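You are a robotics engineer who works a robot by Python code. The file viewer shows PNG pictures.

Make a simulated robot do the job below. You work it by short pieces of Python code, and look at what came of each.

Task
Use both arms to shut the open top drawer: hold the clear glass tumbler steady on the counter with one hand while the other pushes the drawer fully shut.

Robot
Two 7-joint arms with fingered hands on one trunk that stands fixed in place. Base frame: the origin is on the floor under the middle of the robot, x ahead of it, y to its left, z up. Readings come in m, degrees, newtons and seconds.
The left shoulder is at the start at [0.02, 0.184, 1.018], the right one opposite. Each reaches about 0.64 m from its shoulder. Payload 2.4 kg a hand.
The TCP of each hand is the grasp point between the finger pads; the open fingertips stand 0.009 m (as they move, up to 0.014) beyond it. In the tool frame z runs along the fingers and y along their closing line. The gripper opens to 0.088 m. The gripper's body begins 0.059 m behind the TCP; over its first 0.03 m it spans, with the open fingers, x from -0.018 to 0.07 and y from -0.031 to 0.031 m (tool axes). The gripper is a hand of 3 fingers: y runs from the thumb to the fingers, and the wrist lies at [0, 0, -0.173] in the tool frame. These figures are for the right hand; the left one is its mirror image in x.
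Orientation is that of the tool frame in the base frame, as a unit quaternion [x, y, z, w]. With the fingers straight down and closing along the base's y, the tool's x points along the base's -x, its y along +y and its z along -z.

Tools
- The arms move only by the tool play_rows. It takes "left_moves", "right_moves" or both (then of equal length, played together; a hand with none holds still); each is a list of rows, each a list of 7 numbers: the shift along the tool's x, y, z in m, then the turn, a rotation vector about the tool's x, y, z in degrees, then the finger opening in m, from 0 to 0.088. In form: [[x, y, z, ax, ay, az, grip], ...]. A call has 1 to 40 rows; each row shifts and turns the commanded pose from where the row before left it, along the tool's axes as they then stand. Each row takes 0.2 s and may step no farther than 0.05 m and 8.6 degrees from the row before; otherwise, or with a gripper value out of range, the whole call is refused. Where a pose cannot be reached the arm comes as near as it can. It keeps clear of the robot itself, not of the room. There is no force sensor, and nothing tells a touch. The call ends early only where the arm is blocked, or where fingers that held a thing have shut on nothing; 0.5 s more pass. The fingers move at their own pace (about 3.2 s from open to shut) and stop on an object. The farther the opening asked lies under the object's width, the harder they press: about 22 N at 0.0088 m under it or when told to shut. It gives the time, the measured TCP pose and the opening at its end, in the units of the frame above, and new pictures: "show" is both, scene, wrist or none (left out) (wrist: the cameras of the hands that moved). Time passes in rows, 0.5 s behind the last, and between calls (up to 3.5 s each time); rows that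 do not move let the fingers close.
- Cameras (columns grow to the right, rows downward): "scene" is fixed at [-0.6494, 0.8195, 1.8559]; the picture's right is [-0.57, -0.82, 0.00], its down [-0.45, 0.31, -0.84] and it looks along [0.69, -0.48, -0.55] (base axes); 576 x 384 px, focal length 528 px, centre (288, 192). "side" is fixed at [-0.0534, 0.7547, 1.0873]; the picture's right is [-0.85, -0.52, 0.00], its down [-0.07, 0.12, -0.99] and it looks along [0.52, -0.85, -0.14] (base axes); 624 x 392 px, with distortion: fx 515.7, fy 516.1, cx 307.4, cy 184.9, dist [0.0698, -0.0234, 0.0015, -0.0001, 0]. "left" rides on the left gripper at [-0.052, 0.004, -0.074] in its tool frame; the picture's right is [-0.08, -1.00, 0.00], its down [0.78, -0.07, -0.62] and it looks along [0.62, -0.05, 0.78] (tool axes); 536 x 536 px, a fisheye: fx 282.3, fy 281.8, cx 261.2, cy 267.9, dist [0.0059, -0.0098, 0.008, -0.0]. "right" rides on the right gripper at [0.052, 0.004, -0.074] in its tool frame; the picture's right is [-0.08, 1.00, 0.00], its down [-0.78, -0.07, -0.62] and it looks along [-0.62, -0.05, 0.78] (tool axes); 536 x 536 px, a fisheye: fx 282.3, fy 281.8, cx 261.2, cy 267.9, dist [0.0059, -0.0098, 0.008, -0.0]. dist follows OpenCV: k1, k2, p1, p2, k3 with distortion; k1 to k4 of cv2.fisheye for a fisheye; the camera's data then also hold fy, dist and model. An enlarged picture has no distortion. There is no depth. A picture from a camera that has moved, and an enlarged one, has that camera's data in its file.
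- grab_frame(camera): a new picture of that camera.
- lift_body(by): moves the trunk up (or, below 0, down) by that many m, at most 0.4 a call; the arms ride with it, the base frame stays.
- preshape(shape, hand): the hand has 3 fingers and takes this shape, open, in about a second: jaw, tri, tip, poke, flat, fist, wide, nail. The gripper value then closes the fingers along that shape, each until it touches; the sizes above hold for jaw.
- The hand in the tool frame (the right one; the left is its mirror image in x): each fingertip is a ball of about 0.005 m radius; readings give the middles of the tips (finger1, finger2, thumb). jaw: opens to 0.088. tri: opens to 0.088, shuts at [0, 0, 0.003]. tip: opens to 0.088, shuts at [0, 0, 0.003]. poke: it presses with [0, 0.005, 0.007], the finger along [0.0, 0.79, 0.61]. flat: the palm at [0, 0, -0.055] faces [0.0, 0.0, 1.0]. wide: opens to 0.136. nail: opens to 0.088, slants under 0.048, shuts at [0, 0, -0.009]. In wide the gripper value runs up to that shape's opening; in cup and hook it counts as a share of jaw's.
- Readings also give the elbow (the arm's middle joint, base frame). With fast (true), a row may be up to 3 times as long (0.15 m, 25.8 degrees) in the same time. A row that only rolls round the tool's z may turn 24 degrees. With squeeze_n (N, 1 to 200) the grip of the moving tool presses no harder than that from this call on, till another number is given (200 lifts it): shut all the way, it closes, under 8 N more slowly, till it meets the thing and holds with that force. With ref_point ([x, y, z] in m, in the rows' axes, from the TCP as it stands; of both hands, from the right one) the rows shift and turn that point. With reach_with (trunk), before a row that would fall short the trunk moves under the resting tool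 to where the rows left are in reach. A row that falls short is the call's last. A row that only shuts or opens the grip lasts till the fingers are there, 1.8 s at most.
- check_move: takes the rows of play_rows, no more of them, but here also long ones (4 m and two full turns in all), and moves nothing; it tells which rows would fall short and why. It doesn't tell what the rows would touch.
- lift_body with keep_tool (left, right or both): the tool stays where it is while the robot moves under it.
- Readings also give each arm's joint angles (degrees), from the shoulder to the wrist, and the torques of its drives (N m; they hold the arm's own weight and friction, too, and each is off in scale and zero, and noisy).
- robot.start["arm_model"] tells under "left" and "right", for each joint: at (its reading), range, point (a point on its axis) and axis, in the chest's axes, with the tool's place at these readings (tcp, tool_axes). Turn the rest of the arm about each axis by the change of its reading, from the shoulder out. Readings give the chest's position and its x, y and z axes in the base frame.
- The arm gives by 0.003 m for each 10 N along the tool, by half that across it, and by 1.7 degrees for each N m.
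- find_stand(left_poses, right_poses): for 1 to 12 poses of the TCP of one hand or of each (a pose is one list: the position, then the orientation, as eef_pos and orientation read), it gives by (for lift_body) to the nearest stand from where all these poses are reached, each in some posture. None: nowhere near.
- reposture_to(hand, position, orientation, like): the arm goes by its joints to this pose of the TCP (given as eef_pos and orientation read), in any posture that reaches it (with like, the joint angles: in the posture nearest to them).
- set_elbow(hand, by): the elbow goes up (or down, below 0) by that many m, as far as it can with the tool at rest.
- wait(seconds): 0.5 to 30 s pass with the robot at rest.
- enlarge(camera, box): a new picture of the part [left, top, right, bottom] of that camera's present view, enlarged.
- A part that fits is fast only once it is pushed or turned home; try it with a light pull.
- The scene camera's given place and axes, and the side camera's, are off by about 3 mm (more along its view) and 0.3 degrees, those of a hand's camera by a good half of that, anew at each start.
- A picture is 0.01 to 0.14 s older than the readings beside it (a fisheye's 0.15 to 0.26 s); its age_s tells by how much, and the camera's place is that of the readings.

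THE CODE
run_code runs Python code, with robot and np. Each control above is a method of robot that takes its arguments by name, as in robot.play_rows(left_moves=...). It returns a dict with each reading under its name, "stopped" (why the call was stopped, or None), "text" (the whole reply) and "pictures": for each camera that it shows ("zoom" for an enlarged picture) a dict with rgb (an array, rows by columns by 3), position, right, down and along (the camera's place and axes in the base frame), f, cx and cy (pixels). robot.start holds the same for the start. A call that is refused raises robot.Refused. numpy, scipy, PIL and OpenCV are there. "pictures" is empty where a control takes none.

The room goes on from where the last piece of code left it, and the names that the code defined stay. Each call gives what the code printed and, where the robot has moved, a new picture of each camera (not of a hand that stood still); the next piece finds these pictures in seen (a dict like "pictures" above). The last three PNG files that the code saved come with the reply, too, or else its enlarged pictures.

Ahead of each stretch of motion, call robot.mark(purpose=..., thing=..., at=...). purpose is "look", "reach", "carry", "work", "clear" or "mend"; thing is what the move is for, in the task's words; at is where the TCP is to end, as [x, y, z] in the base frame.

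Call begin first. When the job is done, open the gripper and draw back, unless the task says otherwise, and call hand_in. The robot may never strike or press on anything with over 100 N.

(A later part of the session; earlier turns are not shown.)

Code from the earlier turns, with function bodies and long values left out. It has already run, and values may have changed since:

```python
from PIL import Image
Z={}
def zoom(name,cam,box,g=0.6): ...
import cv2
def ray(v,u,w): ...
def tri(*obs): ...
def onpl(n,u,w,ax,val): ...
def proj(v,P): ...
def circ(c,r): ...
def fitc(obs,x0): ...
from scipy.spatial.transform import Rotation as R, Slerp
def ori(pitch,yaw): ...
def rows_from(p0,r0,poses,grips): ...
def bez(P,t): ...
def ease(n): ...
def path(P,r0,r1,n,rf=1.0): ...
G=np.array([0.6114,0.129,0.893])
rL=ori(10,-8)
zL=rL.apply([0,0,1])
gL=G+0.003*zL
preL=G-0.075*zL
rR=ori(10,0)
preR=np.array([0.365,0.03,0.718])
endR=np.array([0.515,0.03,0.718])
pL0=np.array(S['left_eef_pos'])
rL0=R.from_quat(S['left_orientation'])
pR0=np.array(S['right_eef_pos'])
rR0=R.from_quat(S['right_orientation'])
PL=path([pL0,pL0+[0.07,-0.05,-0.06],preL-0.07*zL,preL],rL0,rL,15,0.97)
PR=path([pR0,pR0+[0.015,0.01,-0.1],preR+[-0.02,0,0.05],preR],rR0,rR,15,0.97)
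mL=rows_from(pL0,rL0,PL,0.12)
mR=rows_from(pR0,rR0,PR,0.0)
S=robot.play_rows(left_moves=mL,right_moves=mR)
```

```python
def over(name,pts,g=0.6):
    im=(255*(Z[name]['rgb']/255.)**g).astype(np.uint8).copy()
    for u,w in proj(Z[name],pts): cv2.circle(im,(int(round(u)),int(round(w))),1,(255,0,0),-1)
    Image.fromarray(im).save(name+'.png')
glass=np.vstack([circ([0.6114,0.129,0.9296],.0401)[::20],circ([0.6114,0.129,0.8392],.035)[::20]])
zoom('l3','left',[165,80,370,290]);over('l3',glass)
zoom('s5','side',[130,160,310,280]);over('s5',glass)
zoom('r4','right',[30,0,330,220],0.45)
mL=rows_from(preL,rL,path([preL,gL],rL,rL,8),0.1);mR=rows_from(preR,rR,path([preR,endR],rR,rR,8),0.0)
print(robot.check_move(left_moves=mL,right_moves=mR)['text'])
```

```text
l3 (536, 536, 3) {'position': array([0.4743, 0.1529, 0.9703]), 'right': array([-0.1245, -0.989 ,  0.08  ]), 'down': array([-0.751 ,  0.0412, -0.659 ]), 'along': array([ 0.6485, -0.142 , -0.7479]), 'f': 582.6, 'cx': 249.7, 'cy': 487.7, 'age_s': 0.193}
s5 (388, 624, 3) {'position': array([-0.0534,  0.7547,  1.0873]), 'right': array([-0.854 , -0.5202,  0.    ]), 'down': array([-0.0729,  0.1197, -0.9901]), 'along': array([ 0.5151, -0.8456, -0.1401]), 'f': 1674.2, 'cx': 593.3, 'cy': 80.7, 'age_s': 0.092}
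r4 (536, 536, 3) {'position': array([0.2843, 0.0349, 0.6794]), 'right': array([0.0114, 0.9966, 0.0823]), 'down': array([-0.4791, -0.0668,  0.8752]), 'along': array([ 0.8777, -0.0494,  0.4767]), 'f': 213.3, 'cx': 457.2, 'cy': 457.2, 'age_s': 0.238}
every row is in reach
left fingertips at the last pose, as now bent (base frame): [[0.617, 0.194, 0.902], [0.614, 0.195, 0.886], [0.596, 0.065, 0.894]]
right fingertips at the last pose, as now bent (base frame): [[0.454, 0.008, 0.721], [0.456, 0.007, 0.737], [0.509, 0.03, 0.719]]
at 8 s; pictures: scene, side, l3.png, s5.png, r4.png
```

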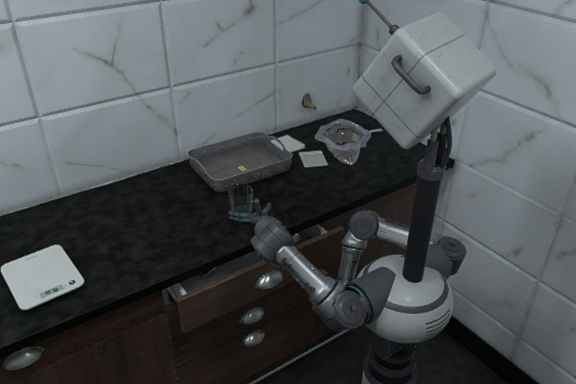

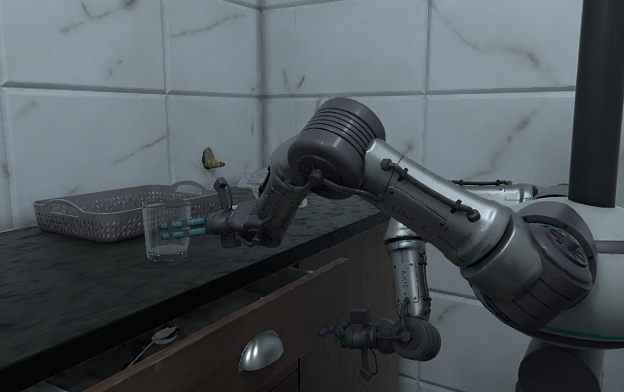

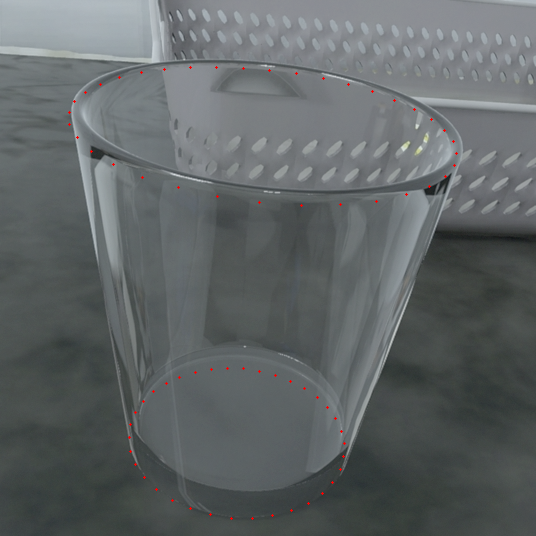

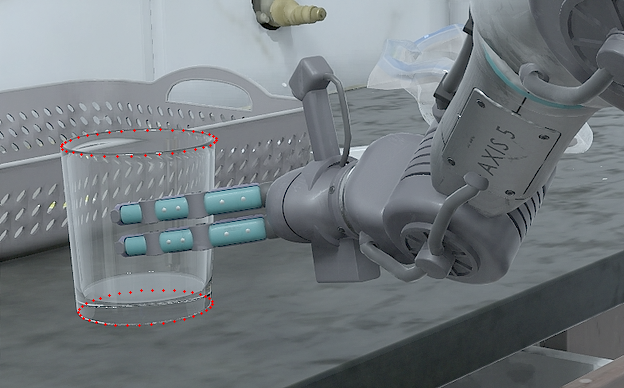

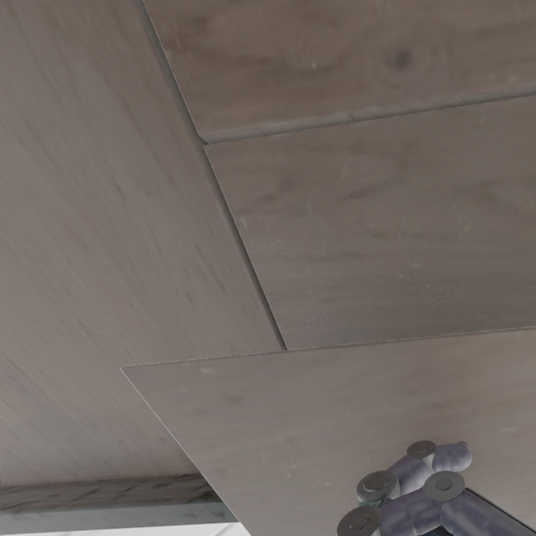

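```python
print(fitc([('l3',71,115),('l3',463,150),('l3',200,58),('l3',300,194),('l3',150,170),('l3',400,189),('l3',350,76),('s1',213,124),('s1',382,116),('s1',300,105),('s1',290,135)],[.612,.128,.929,.04]))
print('cabinet face',onpl('r4',204,146,1,-0.133),onpl('r4',286,349,1,-0.133),'drawer',onpl('r4',121,368,1,-0.133))
gL=np.array([0.6155,0.1278,0.893])
robot.mark(purpose='reach',thing='clear glass tumbler',at=[float(x) for x in gL])
mL=rows_from(preL,rL,path([preL,gL],rL,rL,7),[0.12,0.116,0.112,0.108,0.104,0.1,0.096])+[[0,0,0,0,0,0,0.092],[0,0,0,0,0,0,0.0]]
S=robot.play_rows(left_moves=mL,squeeze_n=8);print(S['text'])
zoom('s6','side',[110,160,290,280]);over('s6',glass)
zoom('c5','scene',[205,172,277,224]);over('c5',glass)
```

```text
(array([0.6136, 0.1279, 0.9304, 0.0408]), array([0.2, 0.2, 0.6, 0.5, 0.2, 0.1, 0.3, 0.5, 0.3, 0.6, 1.3]))
cabinet face [ 0.5155 -0.133   0.5466] [ 0.5132 -0.133   0.6725] drawer [ 0.3961 -0.133   0.6774]
t: 11.8
left_eef_pos: [0.6142, 0.127, 0.8927]
left_orientation: [0.056, 0.765, -0.044, 0.64]
left_finger_gap: 0.0713
left_shape: wide
left_fingertips: [[-0.0079, 0.0393, 0.0037], [0.0079, 0.0389, 0.0044], [-0.0003, -0.0414, 0.0034]]
left_joint angles: [114.0, 11.4, 32.6, 58.8, 8.7, 19.9, 47.4]
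left_joint torques: [9.38, 0.0, 0.82, -2.09, -0.03, 0.33, -0.01]
left_elbow: [0.2464, 0.2184, 0.9962]
right_eef_pos: [0.3644, 0.0308, 0.7183]
right_orientation: [-0.002, 0.766, 0.001, 0.643]
right_finger_gap: 0.0
right_shape: fist
right_fingertips: [[0.0086, -0.0227, -0.061], [-0.0076, -0.0245, -0.062], [0.0008, -0.0014, -0.007]]
right_joint angles: [100.5, -22.5, 35.7, 103.8, -150.2, -97.8, 64.0]
right_joint torques: [6.06, 0.52, 1.14, -0.44, -0.14, -0.17, 0.06]
right_elbow: [0.2355, -0.08, 0.9345]
left joints allow a turn about the tool's z of: [320.0, -240.0]
trunk travel left (down, up): [-0.132, 0.698]
chest position: [0.0003, 0.0006, 0.9192]
chest axes: [[1.0, -0.0001, -0.0003], [0.0001, 1.0, 0.0], [0.0003, 0.0, 1.0]]
s6 (388, 624, 3) {'position': array([-0.0534,  0.7547,  1.0873]), 'right': array([-0.854 , -0.5202,  0.    ]), 'down': array([-0.0729,  0.1197, -0.9901]), 'along': array([ 0.5151, -0.8456, -0.1401]), 'f': 1675.4, 'cx': 657.7, 'cy': 80.7, 'age_s': 0.108}
c5 (384, 576, 3) {'position': array([-0.6494,  0.8195,  1.8559]), 'right': array([-0.5716, -0.8205,  0.    ]), 'down': array([-0.4482,  0.3122, -0.8377]), 'along': array([ 0.6873, -0.4788, -0.5462]), 'f': 3895.5, 'cx': 635.1, 'cy': 147.7, 'age_s': 0.093}
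at 12 s; pictures: scene, left, side, s6.png, c5.png
```

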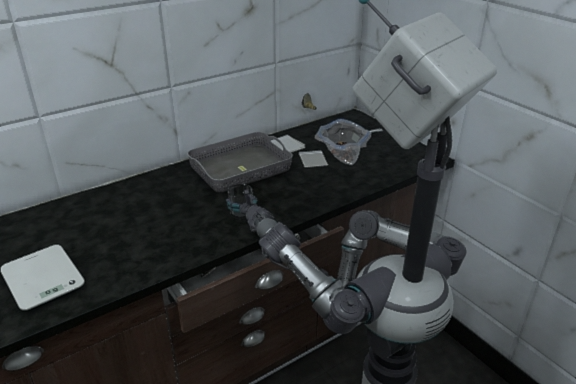

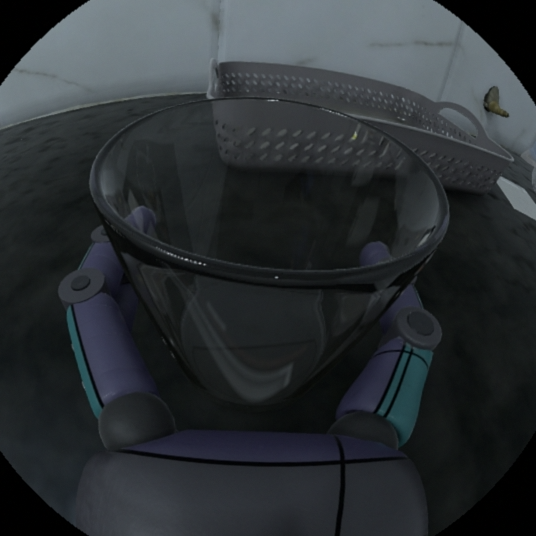

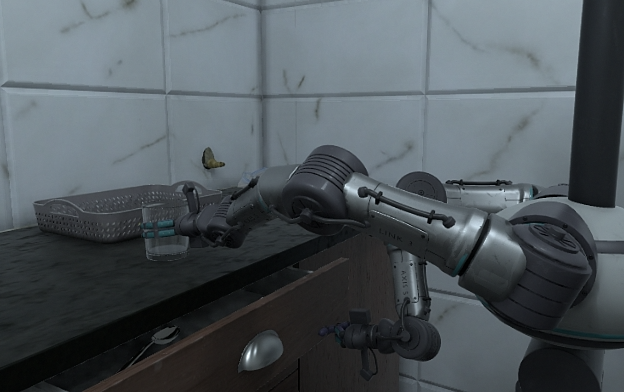

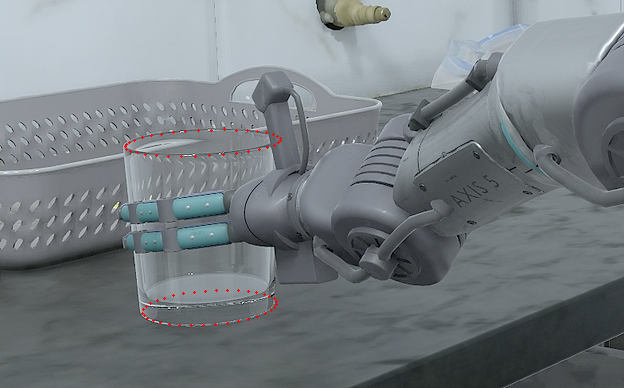

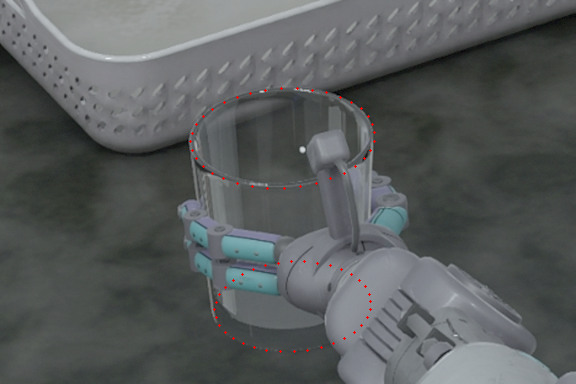

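```python
endR=np.array([0.515,0.03,0.718])
robot.mark(purpose='work',thing='top drawer',at=[float(x) for x in endR])
xs=[.372,.380,.387,.394,.402,.412,.423,.435,.447,.459,.470,.480,.489,.496,.502,.507,.510,.513,.515]
mR=rows_from(preR,rR,[([x,0.03,0.718],rR) for x in xs],0.0)
S=robot.play_rows(right_moves=mR);print(S['text'])
zoom('c6','scene',[150,270,222,340]);zoom('s7','side',[150,260,360,392]);zoom('r5','right',[10,60,330,370],0.45)
```

```text
t: 16.1
left_eef_pos: [0.6137, 0.127, 0.8929]
left_orientation: [0.056, 0.764, -0.043, 0.641]
left_finger_gap: 0.0701
left_shape: wide
left_fingertips: [[-0.0084, 0.0391, 0.0036], [0.0079, 0.0389, 0.0044], [-0.0003, -0.0414, 0.0034]]
left_joint angles: [114.1, 11.4, 32.6, 58.7, 8.8, 19.8, 47.4]
left_joint torques: [10.3, 0.34, 1.44, -2.19, -0.13, 0.45, 0.01]
left_elbow: [0.2454, 0.218, 0.9934]
right_eef_pos: [0.5127, 0.0305, 0.7173]
right_orientation: [-0.001, 0.766, -0.001, 0.642]
right_finger_gap: 0.0
right_shape: fist
right_fingertips: [[0.0086, -0.0227, -0.061], [-0.0076, -0.0245, -0.062], [-0.001, 0.0005, -0.0077]]
right_joint angles: [91.3, -18.5, 30.1, 60.7, -155.5, -62.1, 49.8]
right_joint torques: [9.75, 0.83, 0.7, -2.89, -0.69, 0.04, 0.07]
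right_elbow: [0.2455, -0.0944, 0.9003]
right joints allow a turn about the tool's z of: [130.0, -220.0]
trunk travel left (down, up): [-0.132, 0.698]
chest position: [-0.0014, -0.0004, 0.9186]
chest axes: [[1.0, -0.0001, 0.0003], [0.0001, 1.0, 0.0001], [-0.0003, -0.0001, 1.0]]
c6 (384, 576, 3) {'position': array([-0.6494,  0.8195,  1.8559]), 'right': array([-0.5716, -0.8205,  0.    ]), 'down': array([-0.4482,  0.3122, -0.8377]), 'along': array([ 0.6873, -0.4788, -0.5462]), 'f': 2893.8, 'cx': 847.5, 'cy': -427.9, 'age_s': 0.097}
s7 (388, 624, 3) {'position': array([-0.0534,  0.7547,  1.0873]), 'right': array([-0.854 , -0.5202,  0.    ]), 'down': array([-0.0729,  0.1197, -0.9901]), 'along': array([ 0.5151, -0.8456, -0.1401]), 'f': 1541.2, 'cx': 466.8, 'cy': -222.4, 'age_s': 0.112}
r5 (536, 536, 3) {'position': array([0.4302, 0.0359, 0.6798]), 'right': array([0.0137, 0.9966, 0.0814]), 'down': array([-0.4765, -0.0651,  0.8768]), 'along': array([ 0.8791, -0.0508,  0.474 ]), 'f': 200.0, 'cx': 428.6, 'cy': 428.6, 'age_s': 0.225}
at 16 s; pictures: scene, right, side, c6.png, s7.png, r5.png
```

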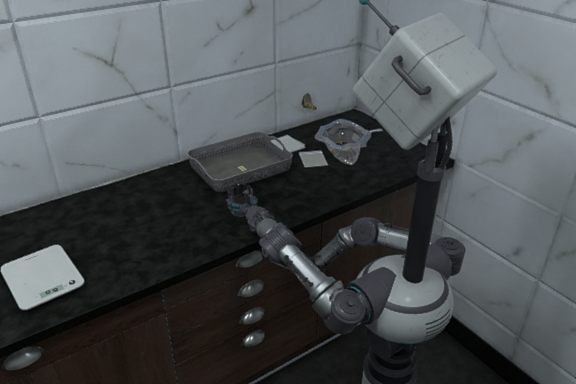

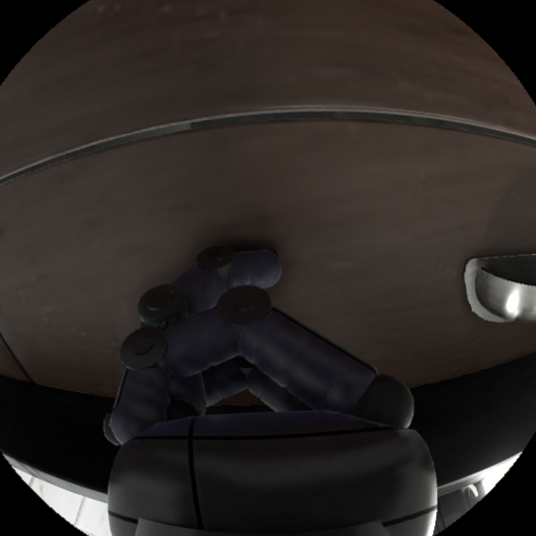

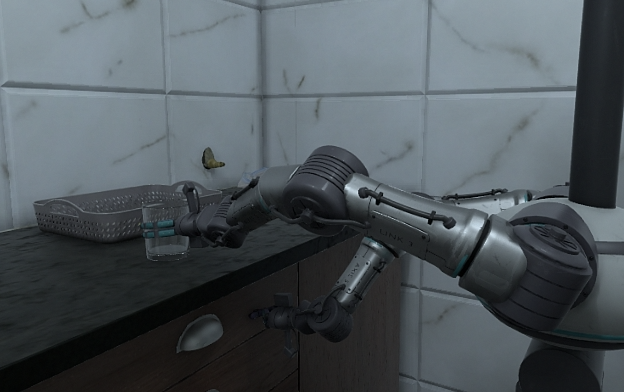

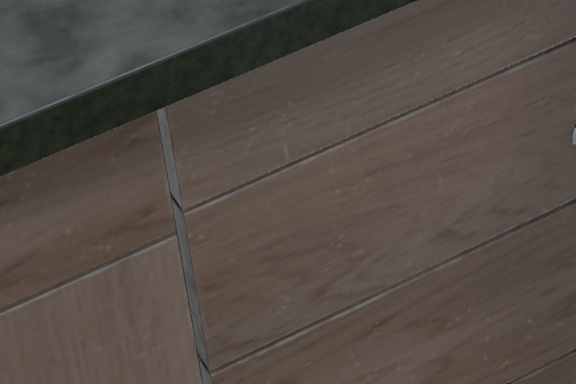

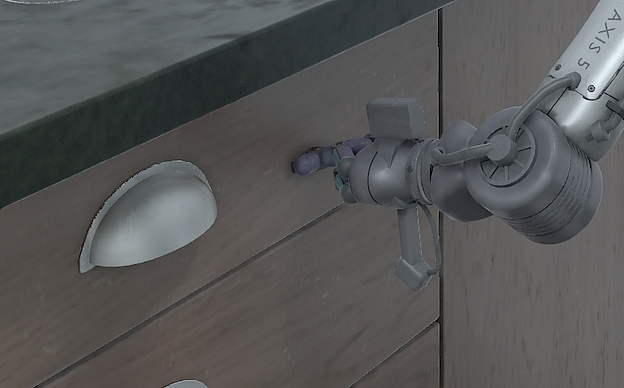

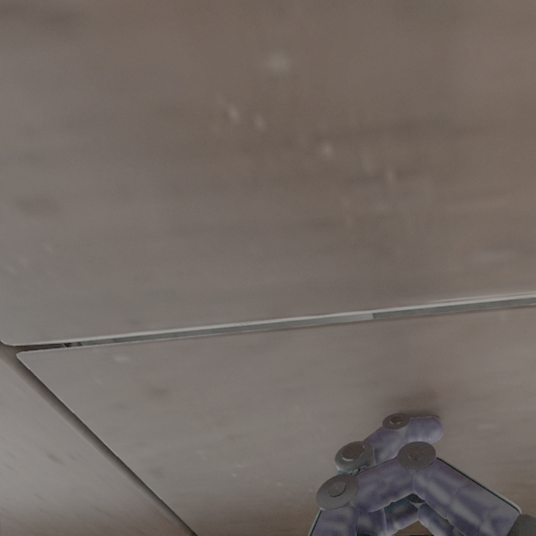

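```python
print(proj(seen['right'],[0.513,-0.133,0.674]))
zoom('s8','side',[264,255,334,392],0.5)
zoom('r6','right',[0,120,90,260],0.45)
zoom('c7','scene',[215,245,305,355],0.5)
print(onpl('r5',17,353,1,-0.133),onpl('r5',5,344,1,-0.133),onpl('r5',191,536,1,-0.133))
```

```text
[[-57.05244327 204.34036195]]
s8 (388, 624, 3) {'position': array([-0.0534,  0.7547,  1.0873]), 'right': array([-0.854 , -0.5202,  0.    ]), 'down': array([-0.0729,  0.1197, -0.9901]), 'along': array([ 0.5151, -0.8456, -0.1401]), 'f': 1488.8, 'cx': 336.1, 'cy': -201.9, 'age_s': 0.112}
r6 (536, 536, 3) {'position': array([0.4302, 0.0359, 0.6798]), 'right': array([0.0137, 0.9966, 0.0814]), 'down': array([-0.4765, -0.0651,  0.8768]), 'along': array([ 0.8791, -0.0508,  0.474 ]), 'f': 629.6, 'cx': 972.0, 'cy': 553.7, 'age_s': 0.225}
c7 (384, 576, 3) {'position': array([-0.6494,  0.8195,  1.8559]), 'right': array([-0.5716, -0.8205,  0.    ]), 'down': array([-0.4482,  0.3122, -0.8377]), 'along': array([ 0.6873, -0.4788, -0.5462]), 'f': 1841.5, 'cx': 385.7, 'cy': -185.0, 'age_s': 0.097}
[ 0.514  -0.133   0.6778] [ 0.5134 -0.133   0.6743] [ 0.5109 -0.133   0.7926]
at 16 s; pictures: s8.png, r6.png, c7.png
```

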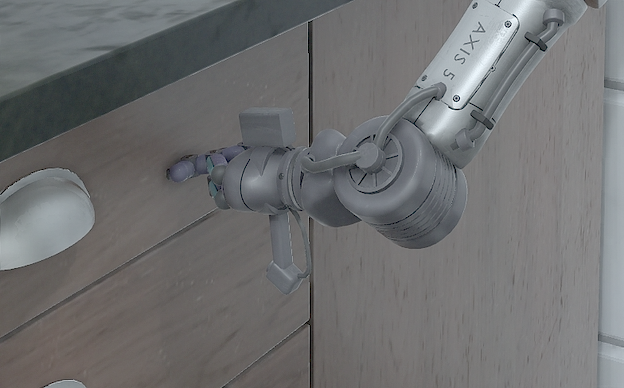

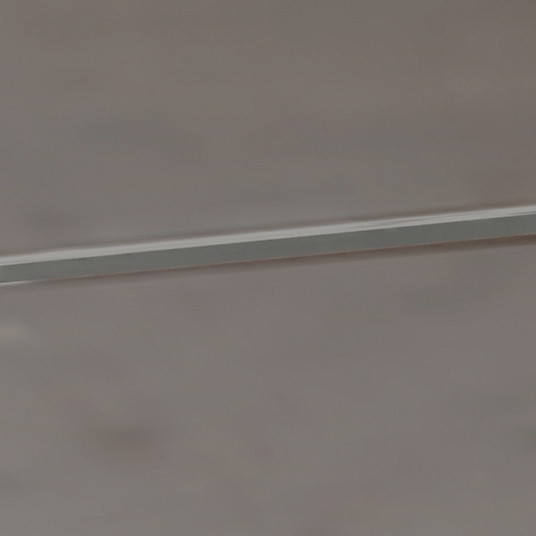

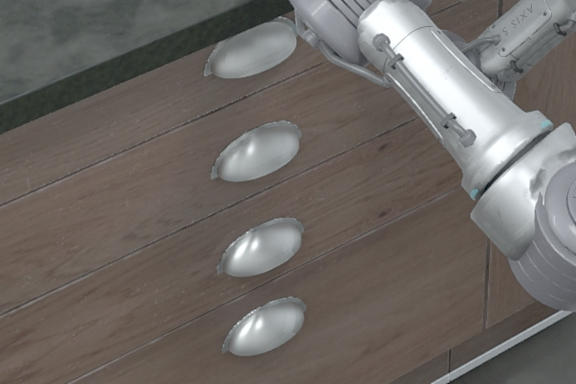

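```python
outR=np.array([0.40,0.0,0.725]);outL=gL-0.125*zL+[0,0,0.02]
robot.mark(purpose='clear',thing='top drawer',at=[float(x) for x in outR])
mR=rows_from(endR,rR,path([endR,endR+[-0.06,0,0],outR],rR,rR,8),0.0)
mL=[[0,0,0,0,0,0,0.0]]*2+[[0,0,0,0,0,0,0.11]]*6
S=robot.play_rows(left_moves=mL,right_moves=mR);print(S['stopped'],S['left_finger_gap'],S['right_eef_pos'])
if S['left_finger_gap']>0.092 and not S['stopped']:
    robot.mark(purpose='clear',thing='clear glass tumbler',at=[float(x) for x in outL])
    S=robot.play_rows(left_moves=rows_from(gL,rL,path([gL,gL-0.07*zL,outL],rL,rL,8),0.11))
print(S['text'])
zoom('s9','side',[110,160,290,280]);over('s9',glass)
zoom('c8','scene',[150,270,222,340])
```

```text
None 0.1116 [0.4013, 0.0006, 0.7257]
t: 20.2
left_eef_pos: [0.4927, 0.1461, 0.9346]
left_orientation: [0.056, 0.765, -0.044, 0.641]
left_finger_gap: 0.111
left_shape: wide
left_fingertips: [[-0.0079, 0.0603, -0.0033], [0.0083, 0.0601, -0.0027], [-0.0002, -0.0607, -0.0046]]
left_joint angles: [143.0, 27.1, 27.8, 109.8, 11.2, 40.1, 44.6]
left_joint torques: [6.27, -1.11, 1.43, -1.88, -0.15, 0.1, 0.01]
left_elbow: [0.1686, 0.2817, 1.0797]
right_eef_pos: [0.4012, 0.0008, 0.7255]
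right_orientation: [-0.002, 0.766, 0.001, 0.643]
right_finger_gap: 0.0
right_shape: fist
right_fingertips: [[0.0086, -0.0227, -0.061], [-0.0076, -0.0245, -0.062], [0.0001, -0.0013, -0.0062]]
right_joint angles: [102.4, -14.2, 33.9, 104.3, -156.6, -92.2, 62.3]
right_joint torques: [6.83, 0.65, 1.06, -0.31, -0.15, -0.17, 0.06]
right_elbow: [0.2494, -0.1124, 0.9476]
left joints allow a turn about the tool's z of: [300.0, -220.0]
trunk travel left (down, up): [-0.132, 0.698]
chest position: [0.0004, 0.0009, 0.9173]
chest axes: [[1.0, 0.0, -0.0003], [0.0, 1.0, -0.0001], [0.0003, 0.0001, 1.0]]
s9 (388, 624, 3) {'position': array([-0.0534,  0.7547,  1.0873]), 'right': array([-0.854 , -0.5202,  0.    ]), 'down': array([-0.0729,  0.1197, -0.9901]), 'along': array([ 0.5151, -0.8456, -0.1401]), 'f': 1675.4, 'cx': 657.7, 'cy': 80.7, 'age_s': 0.116}
c8 (384, 576, 3) {'position': array([-0.6494,  0.8195,  1.8559]), 'right': array([-0.5716, -0.8205,  0.    ]), 'down': array([-0.4482,  0.3122, -0.8377]), 'along': array([ 0.6873, -0.4788, -0.5462]), 'f': 2893.8, 'cx': 847.5, 'cy': -427.9, 'age_s': 0.101}
at 20 s; pictures: scene, right, left, side, s9.png, c8.png
```

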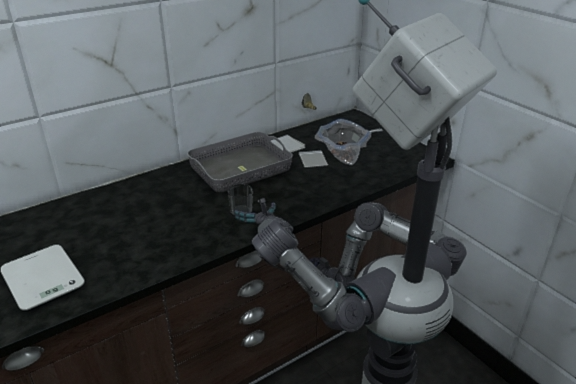

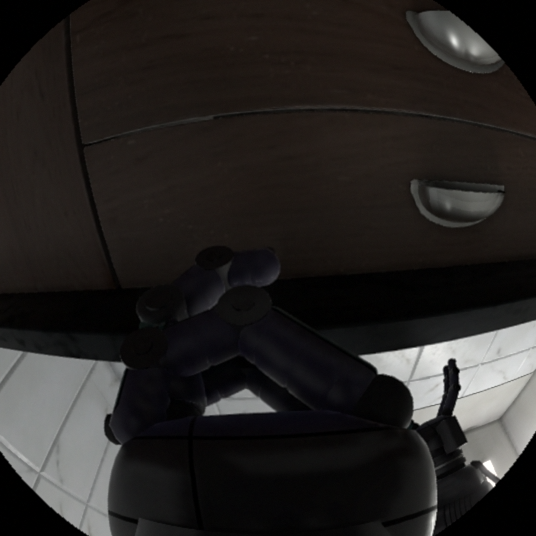

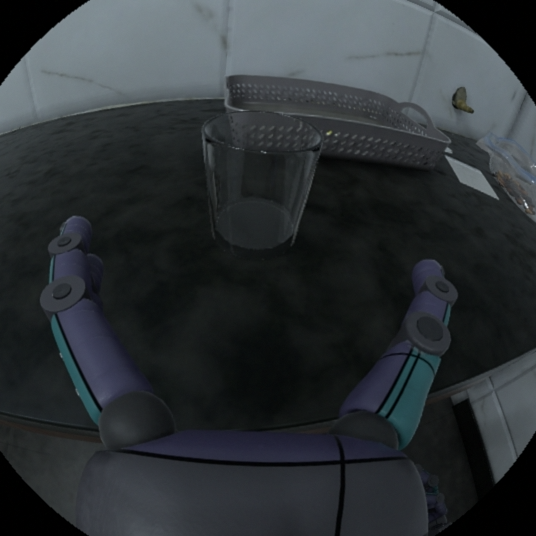

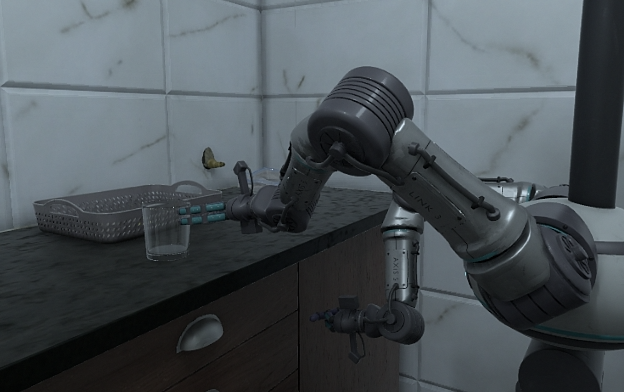

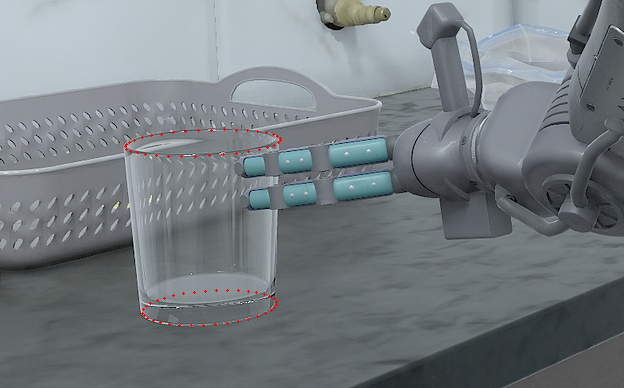

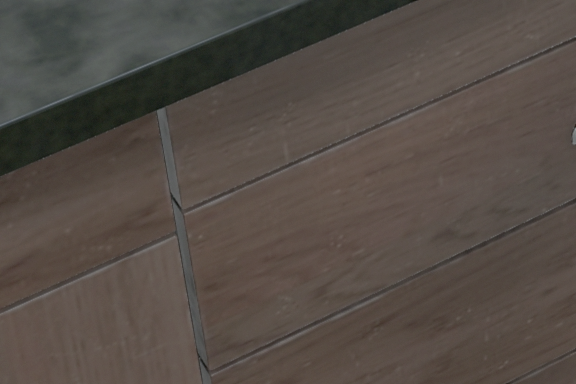

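```python
robot.mark(purpose='clear',thing='top drawer',at=[float(x) for x in outR])
S=robot.preshape(shape='jaw',hand='right');print(S['stopped'],S['right_finger_gap'],S['left_finger_gap'])
```

```text
None 0.0359 0.111
at 21 s; pictures: scene, right, side
```

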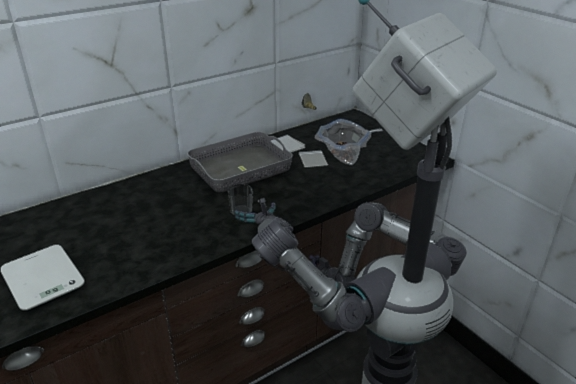

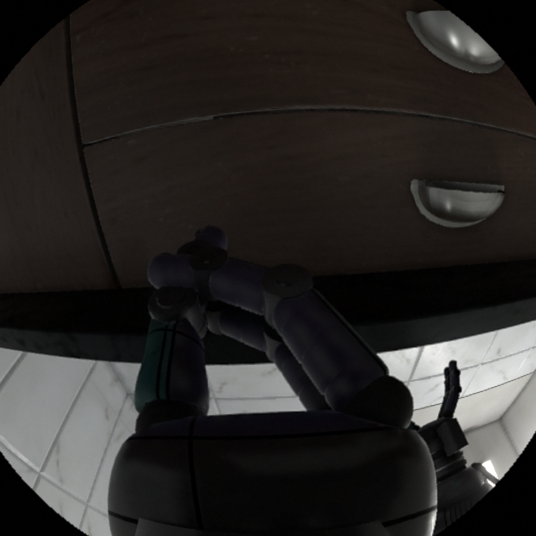

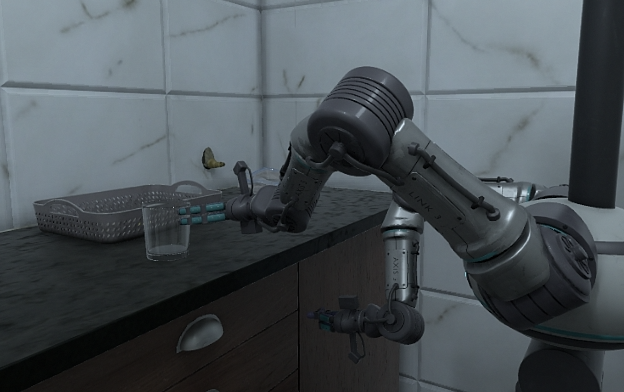

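```python
print(S['right_fingertips'])
S=robot.play_rows(right_moves=[[0,0,0,0,0,0,0.088]]);print(S['stopped'],S['right_finger_gap'],S['right_fingertips'],S['right_eef_pos'])
```

```text
[[0.0094, -0.0298, -0.0168], [-0.0079, -0.0288, -0.0158], [-0.0001, -0.0209, 0.0092]]
None 0.088 [[0.0086, 0.0501, 0.0046], [-0.0078, 0.051, 0.0037], [-0.0004, -0.0515, 0.0018]] [0.4012, 0.0008, 0.7255]
at 24 s; pictures: scene, right, side
```

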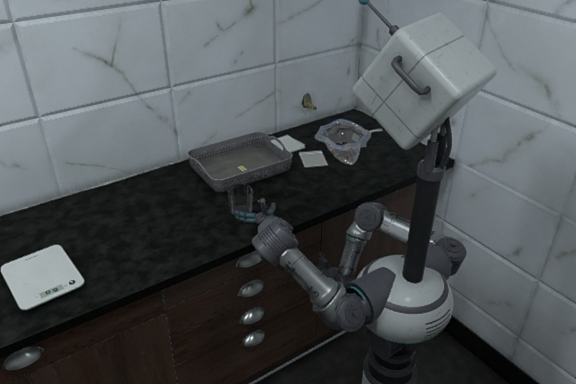

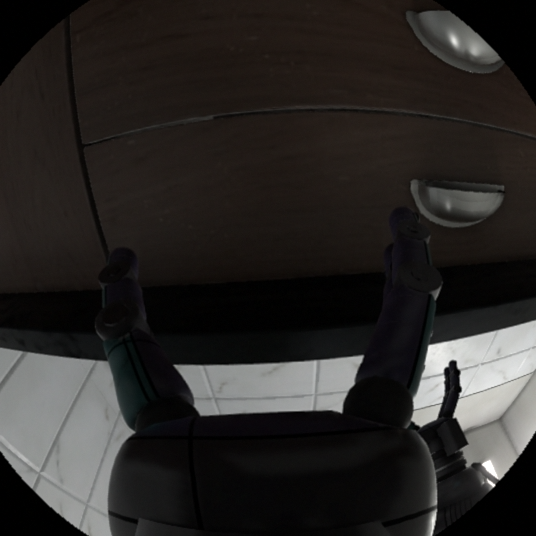

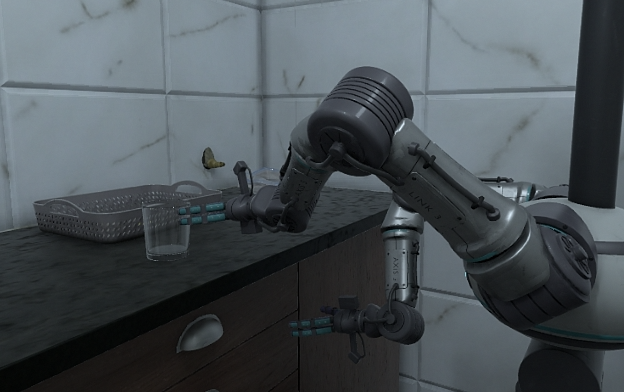

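Request:
hand_in()

```text
Handed in.
```

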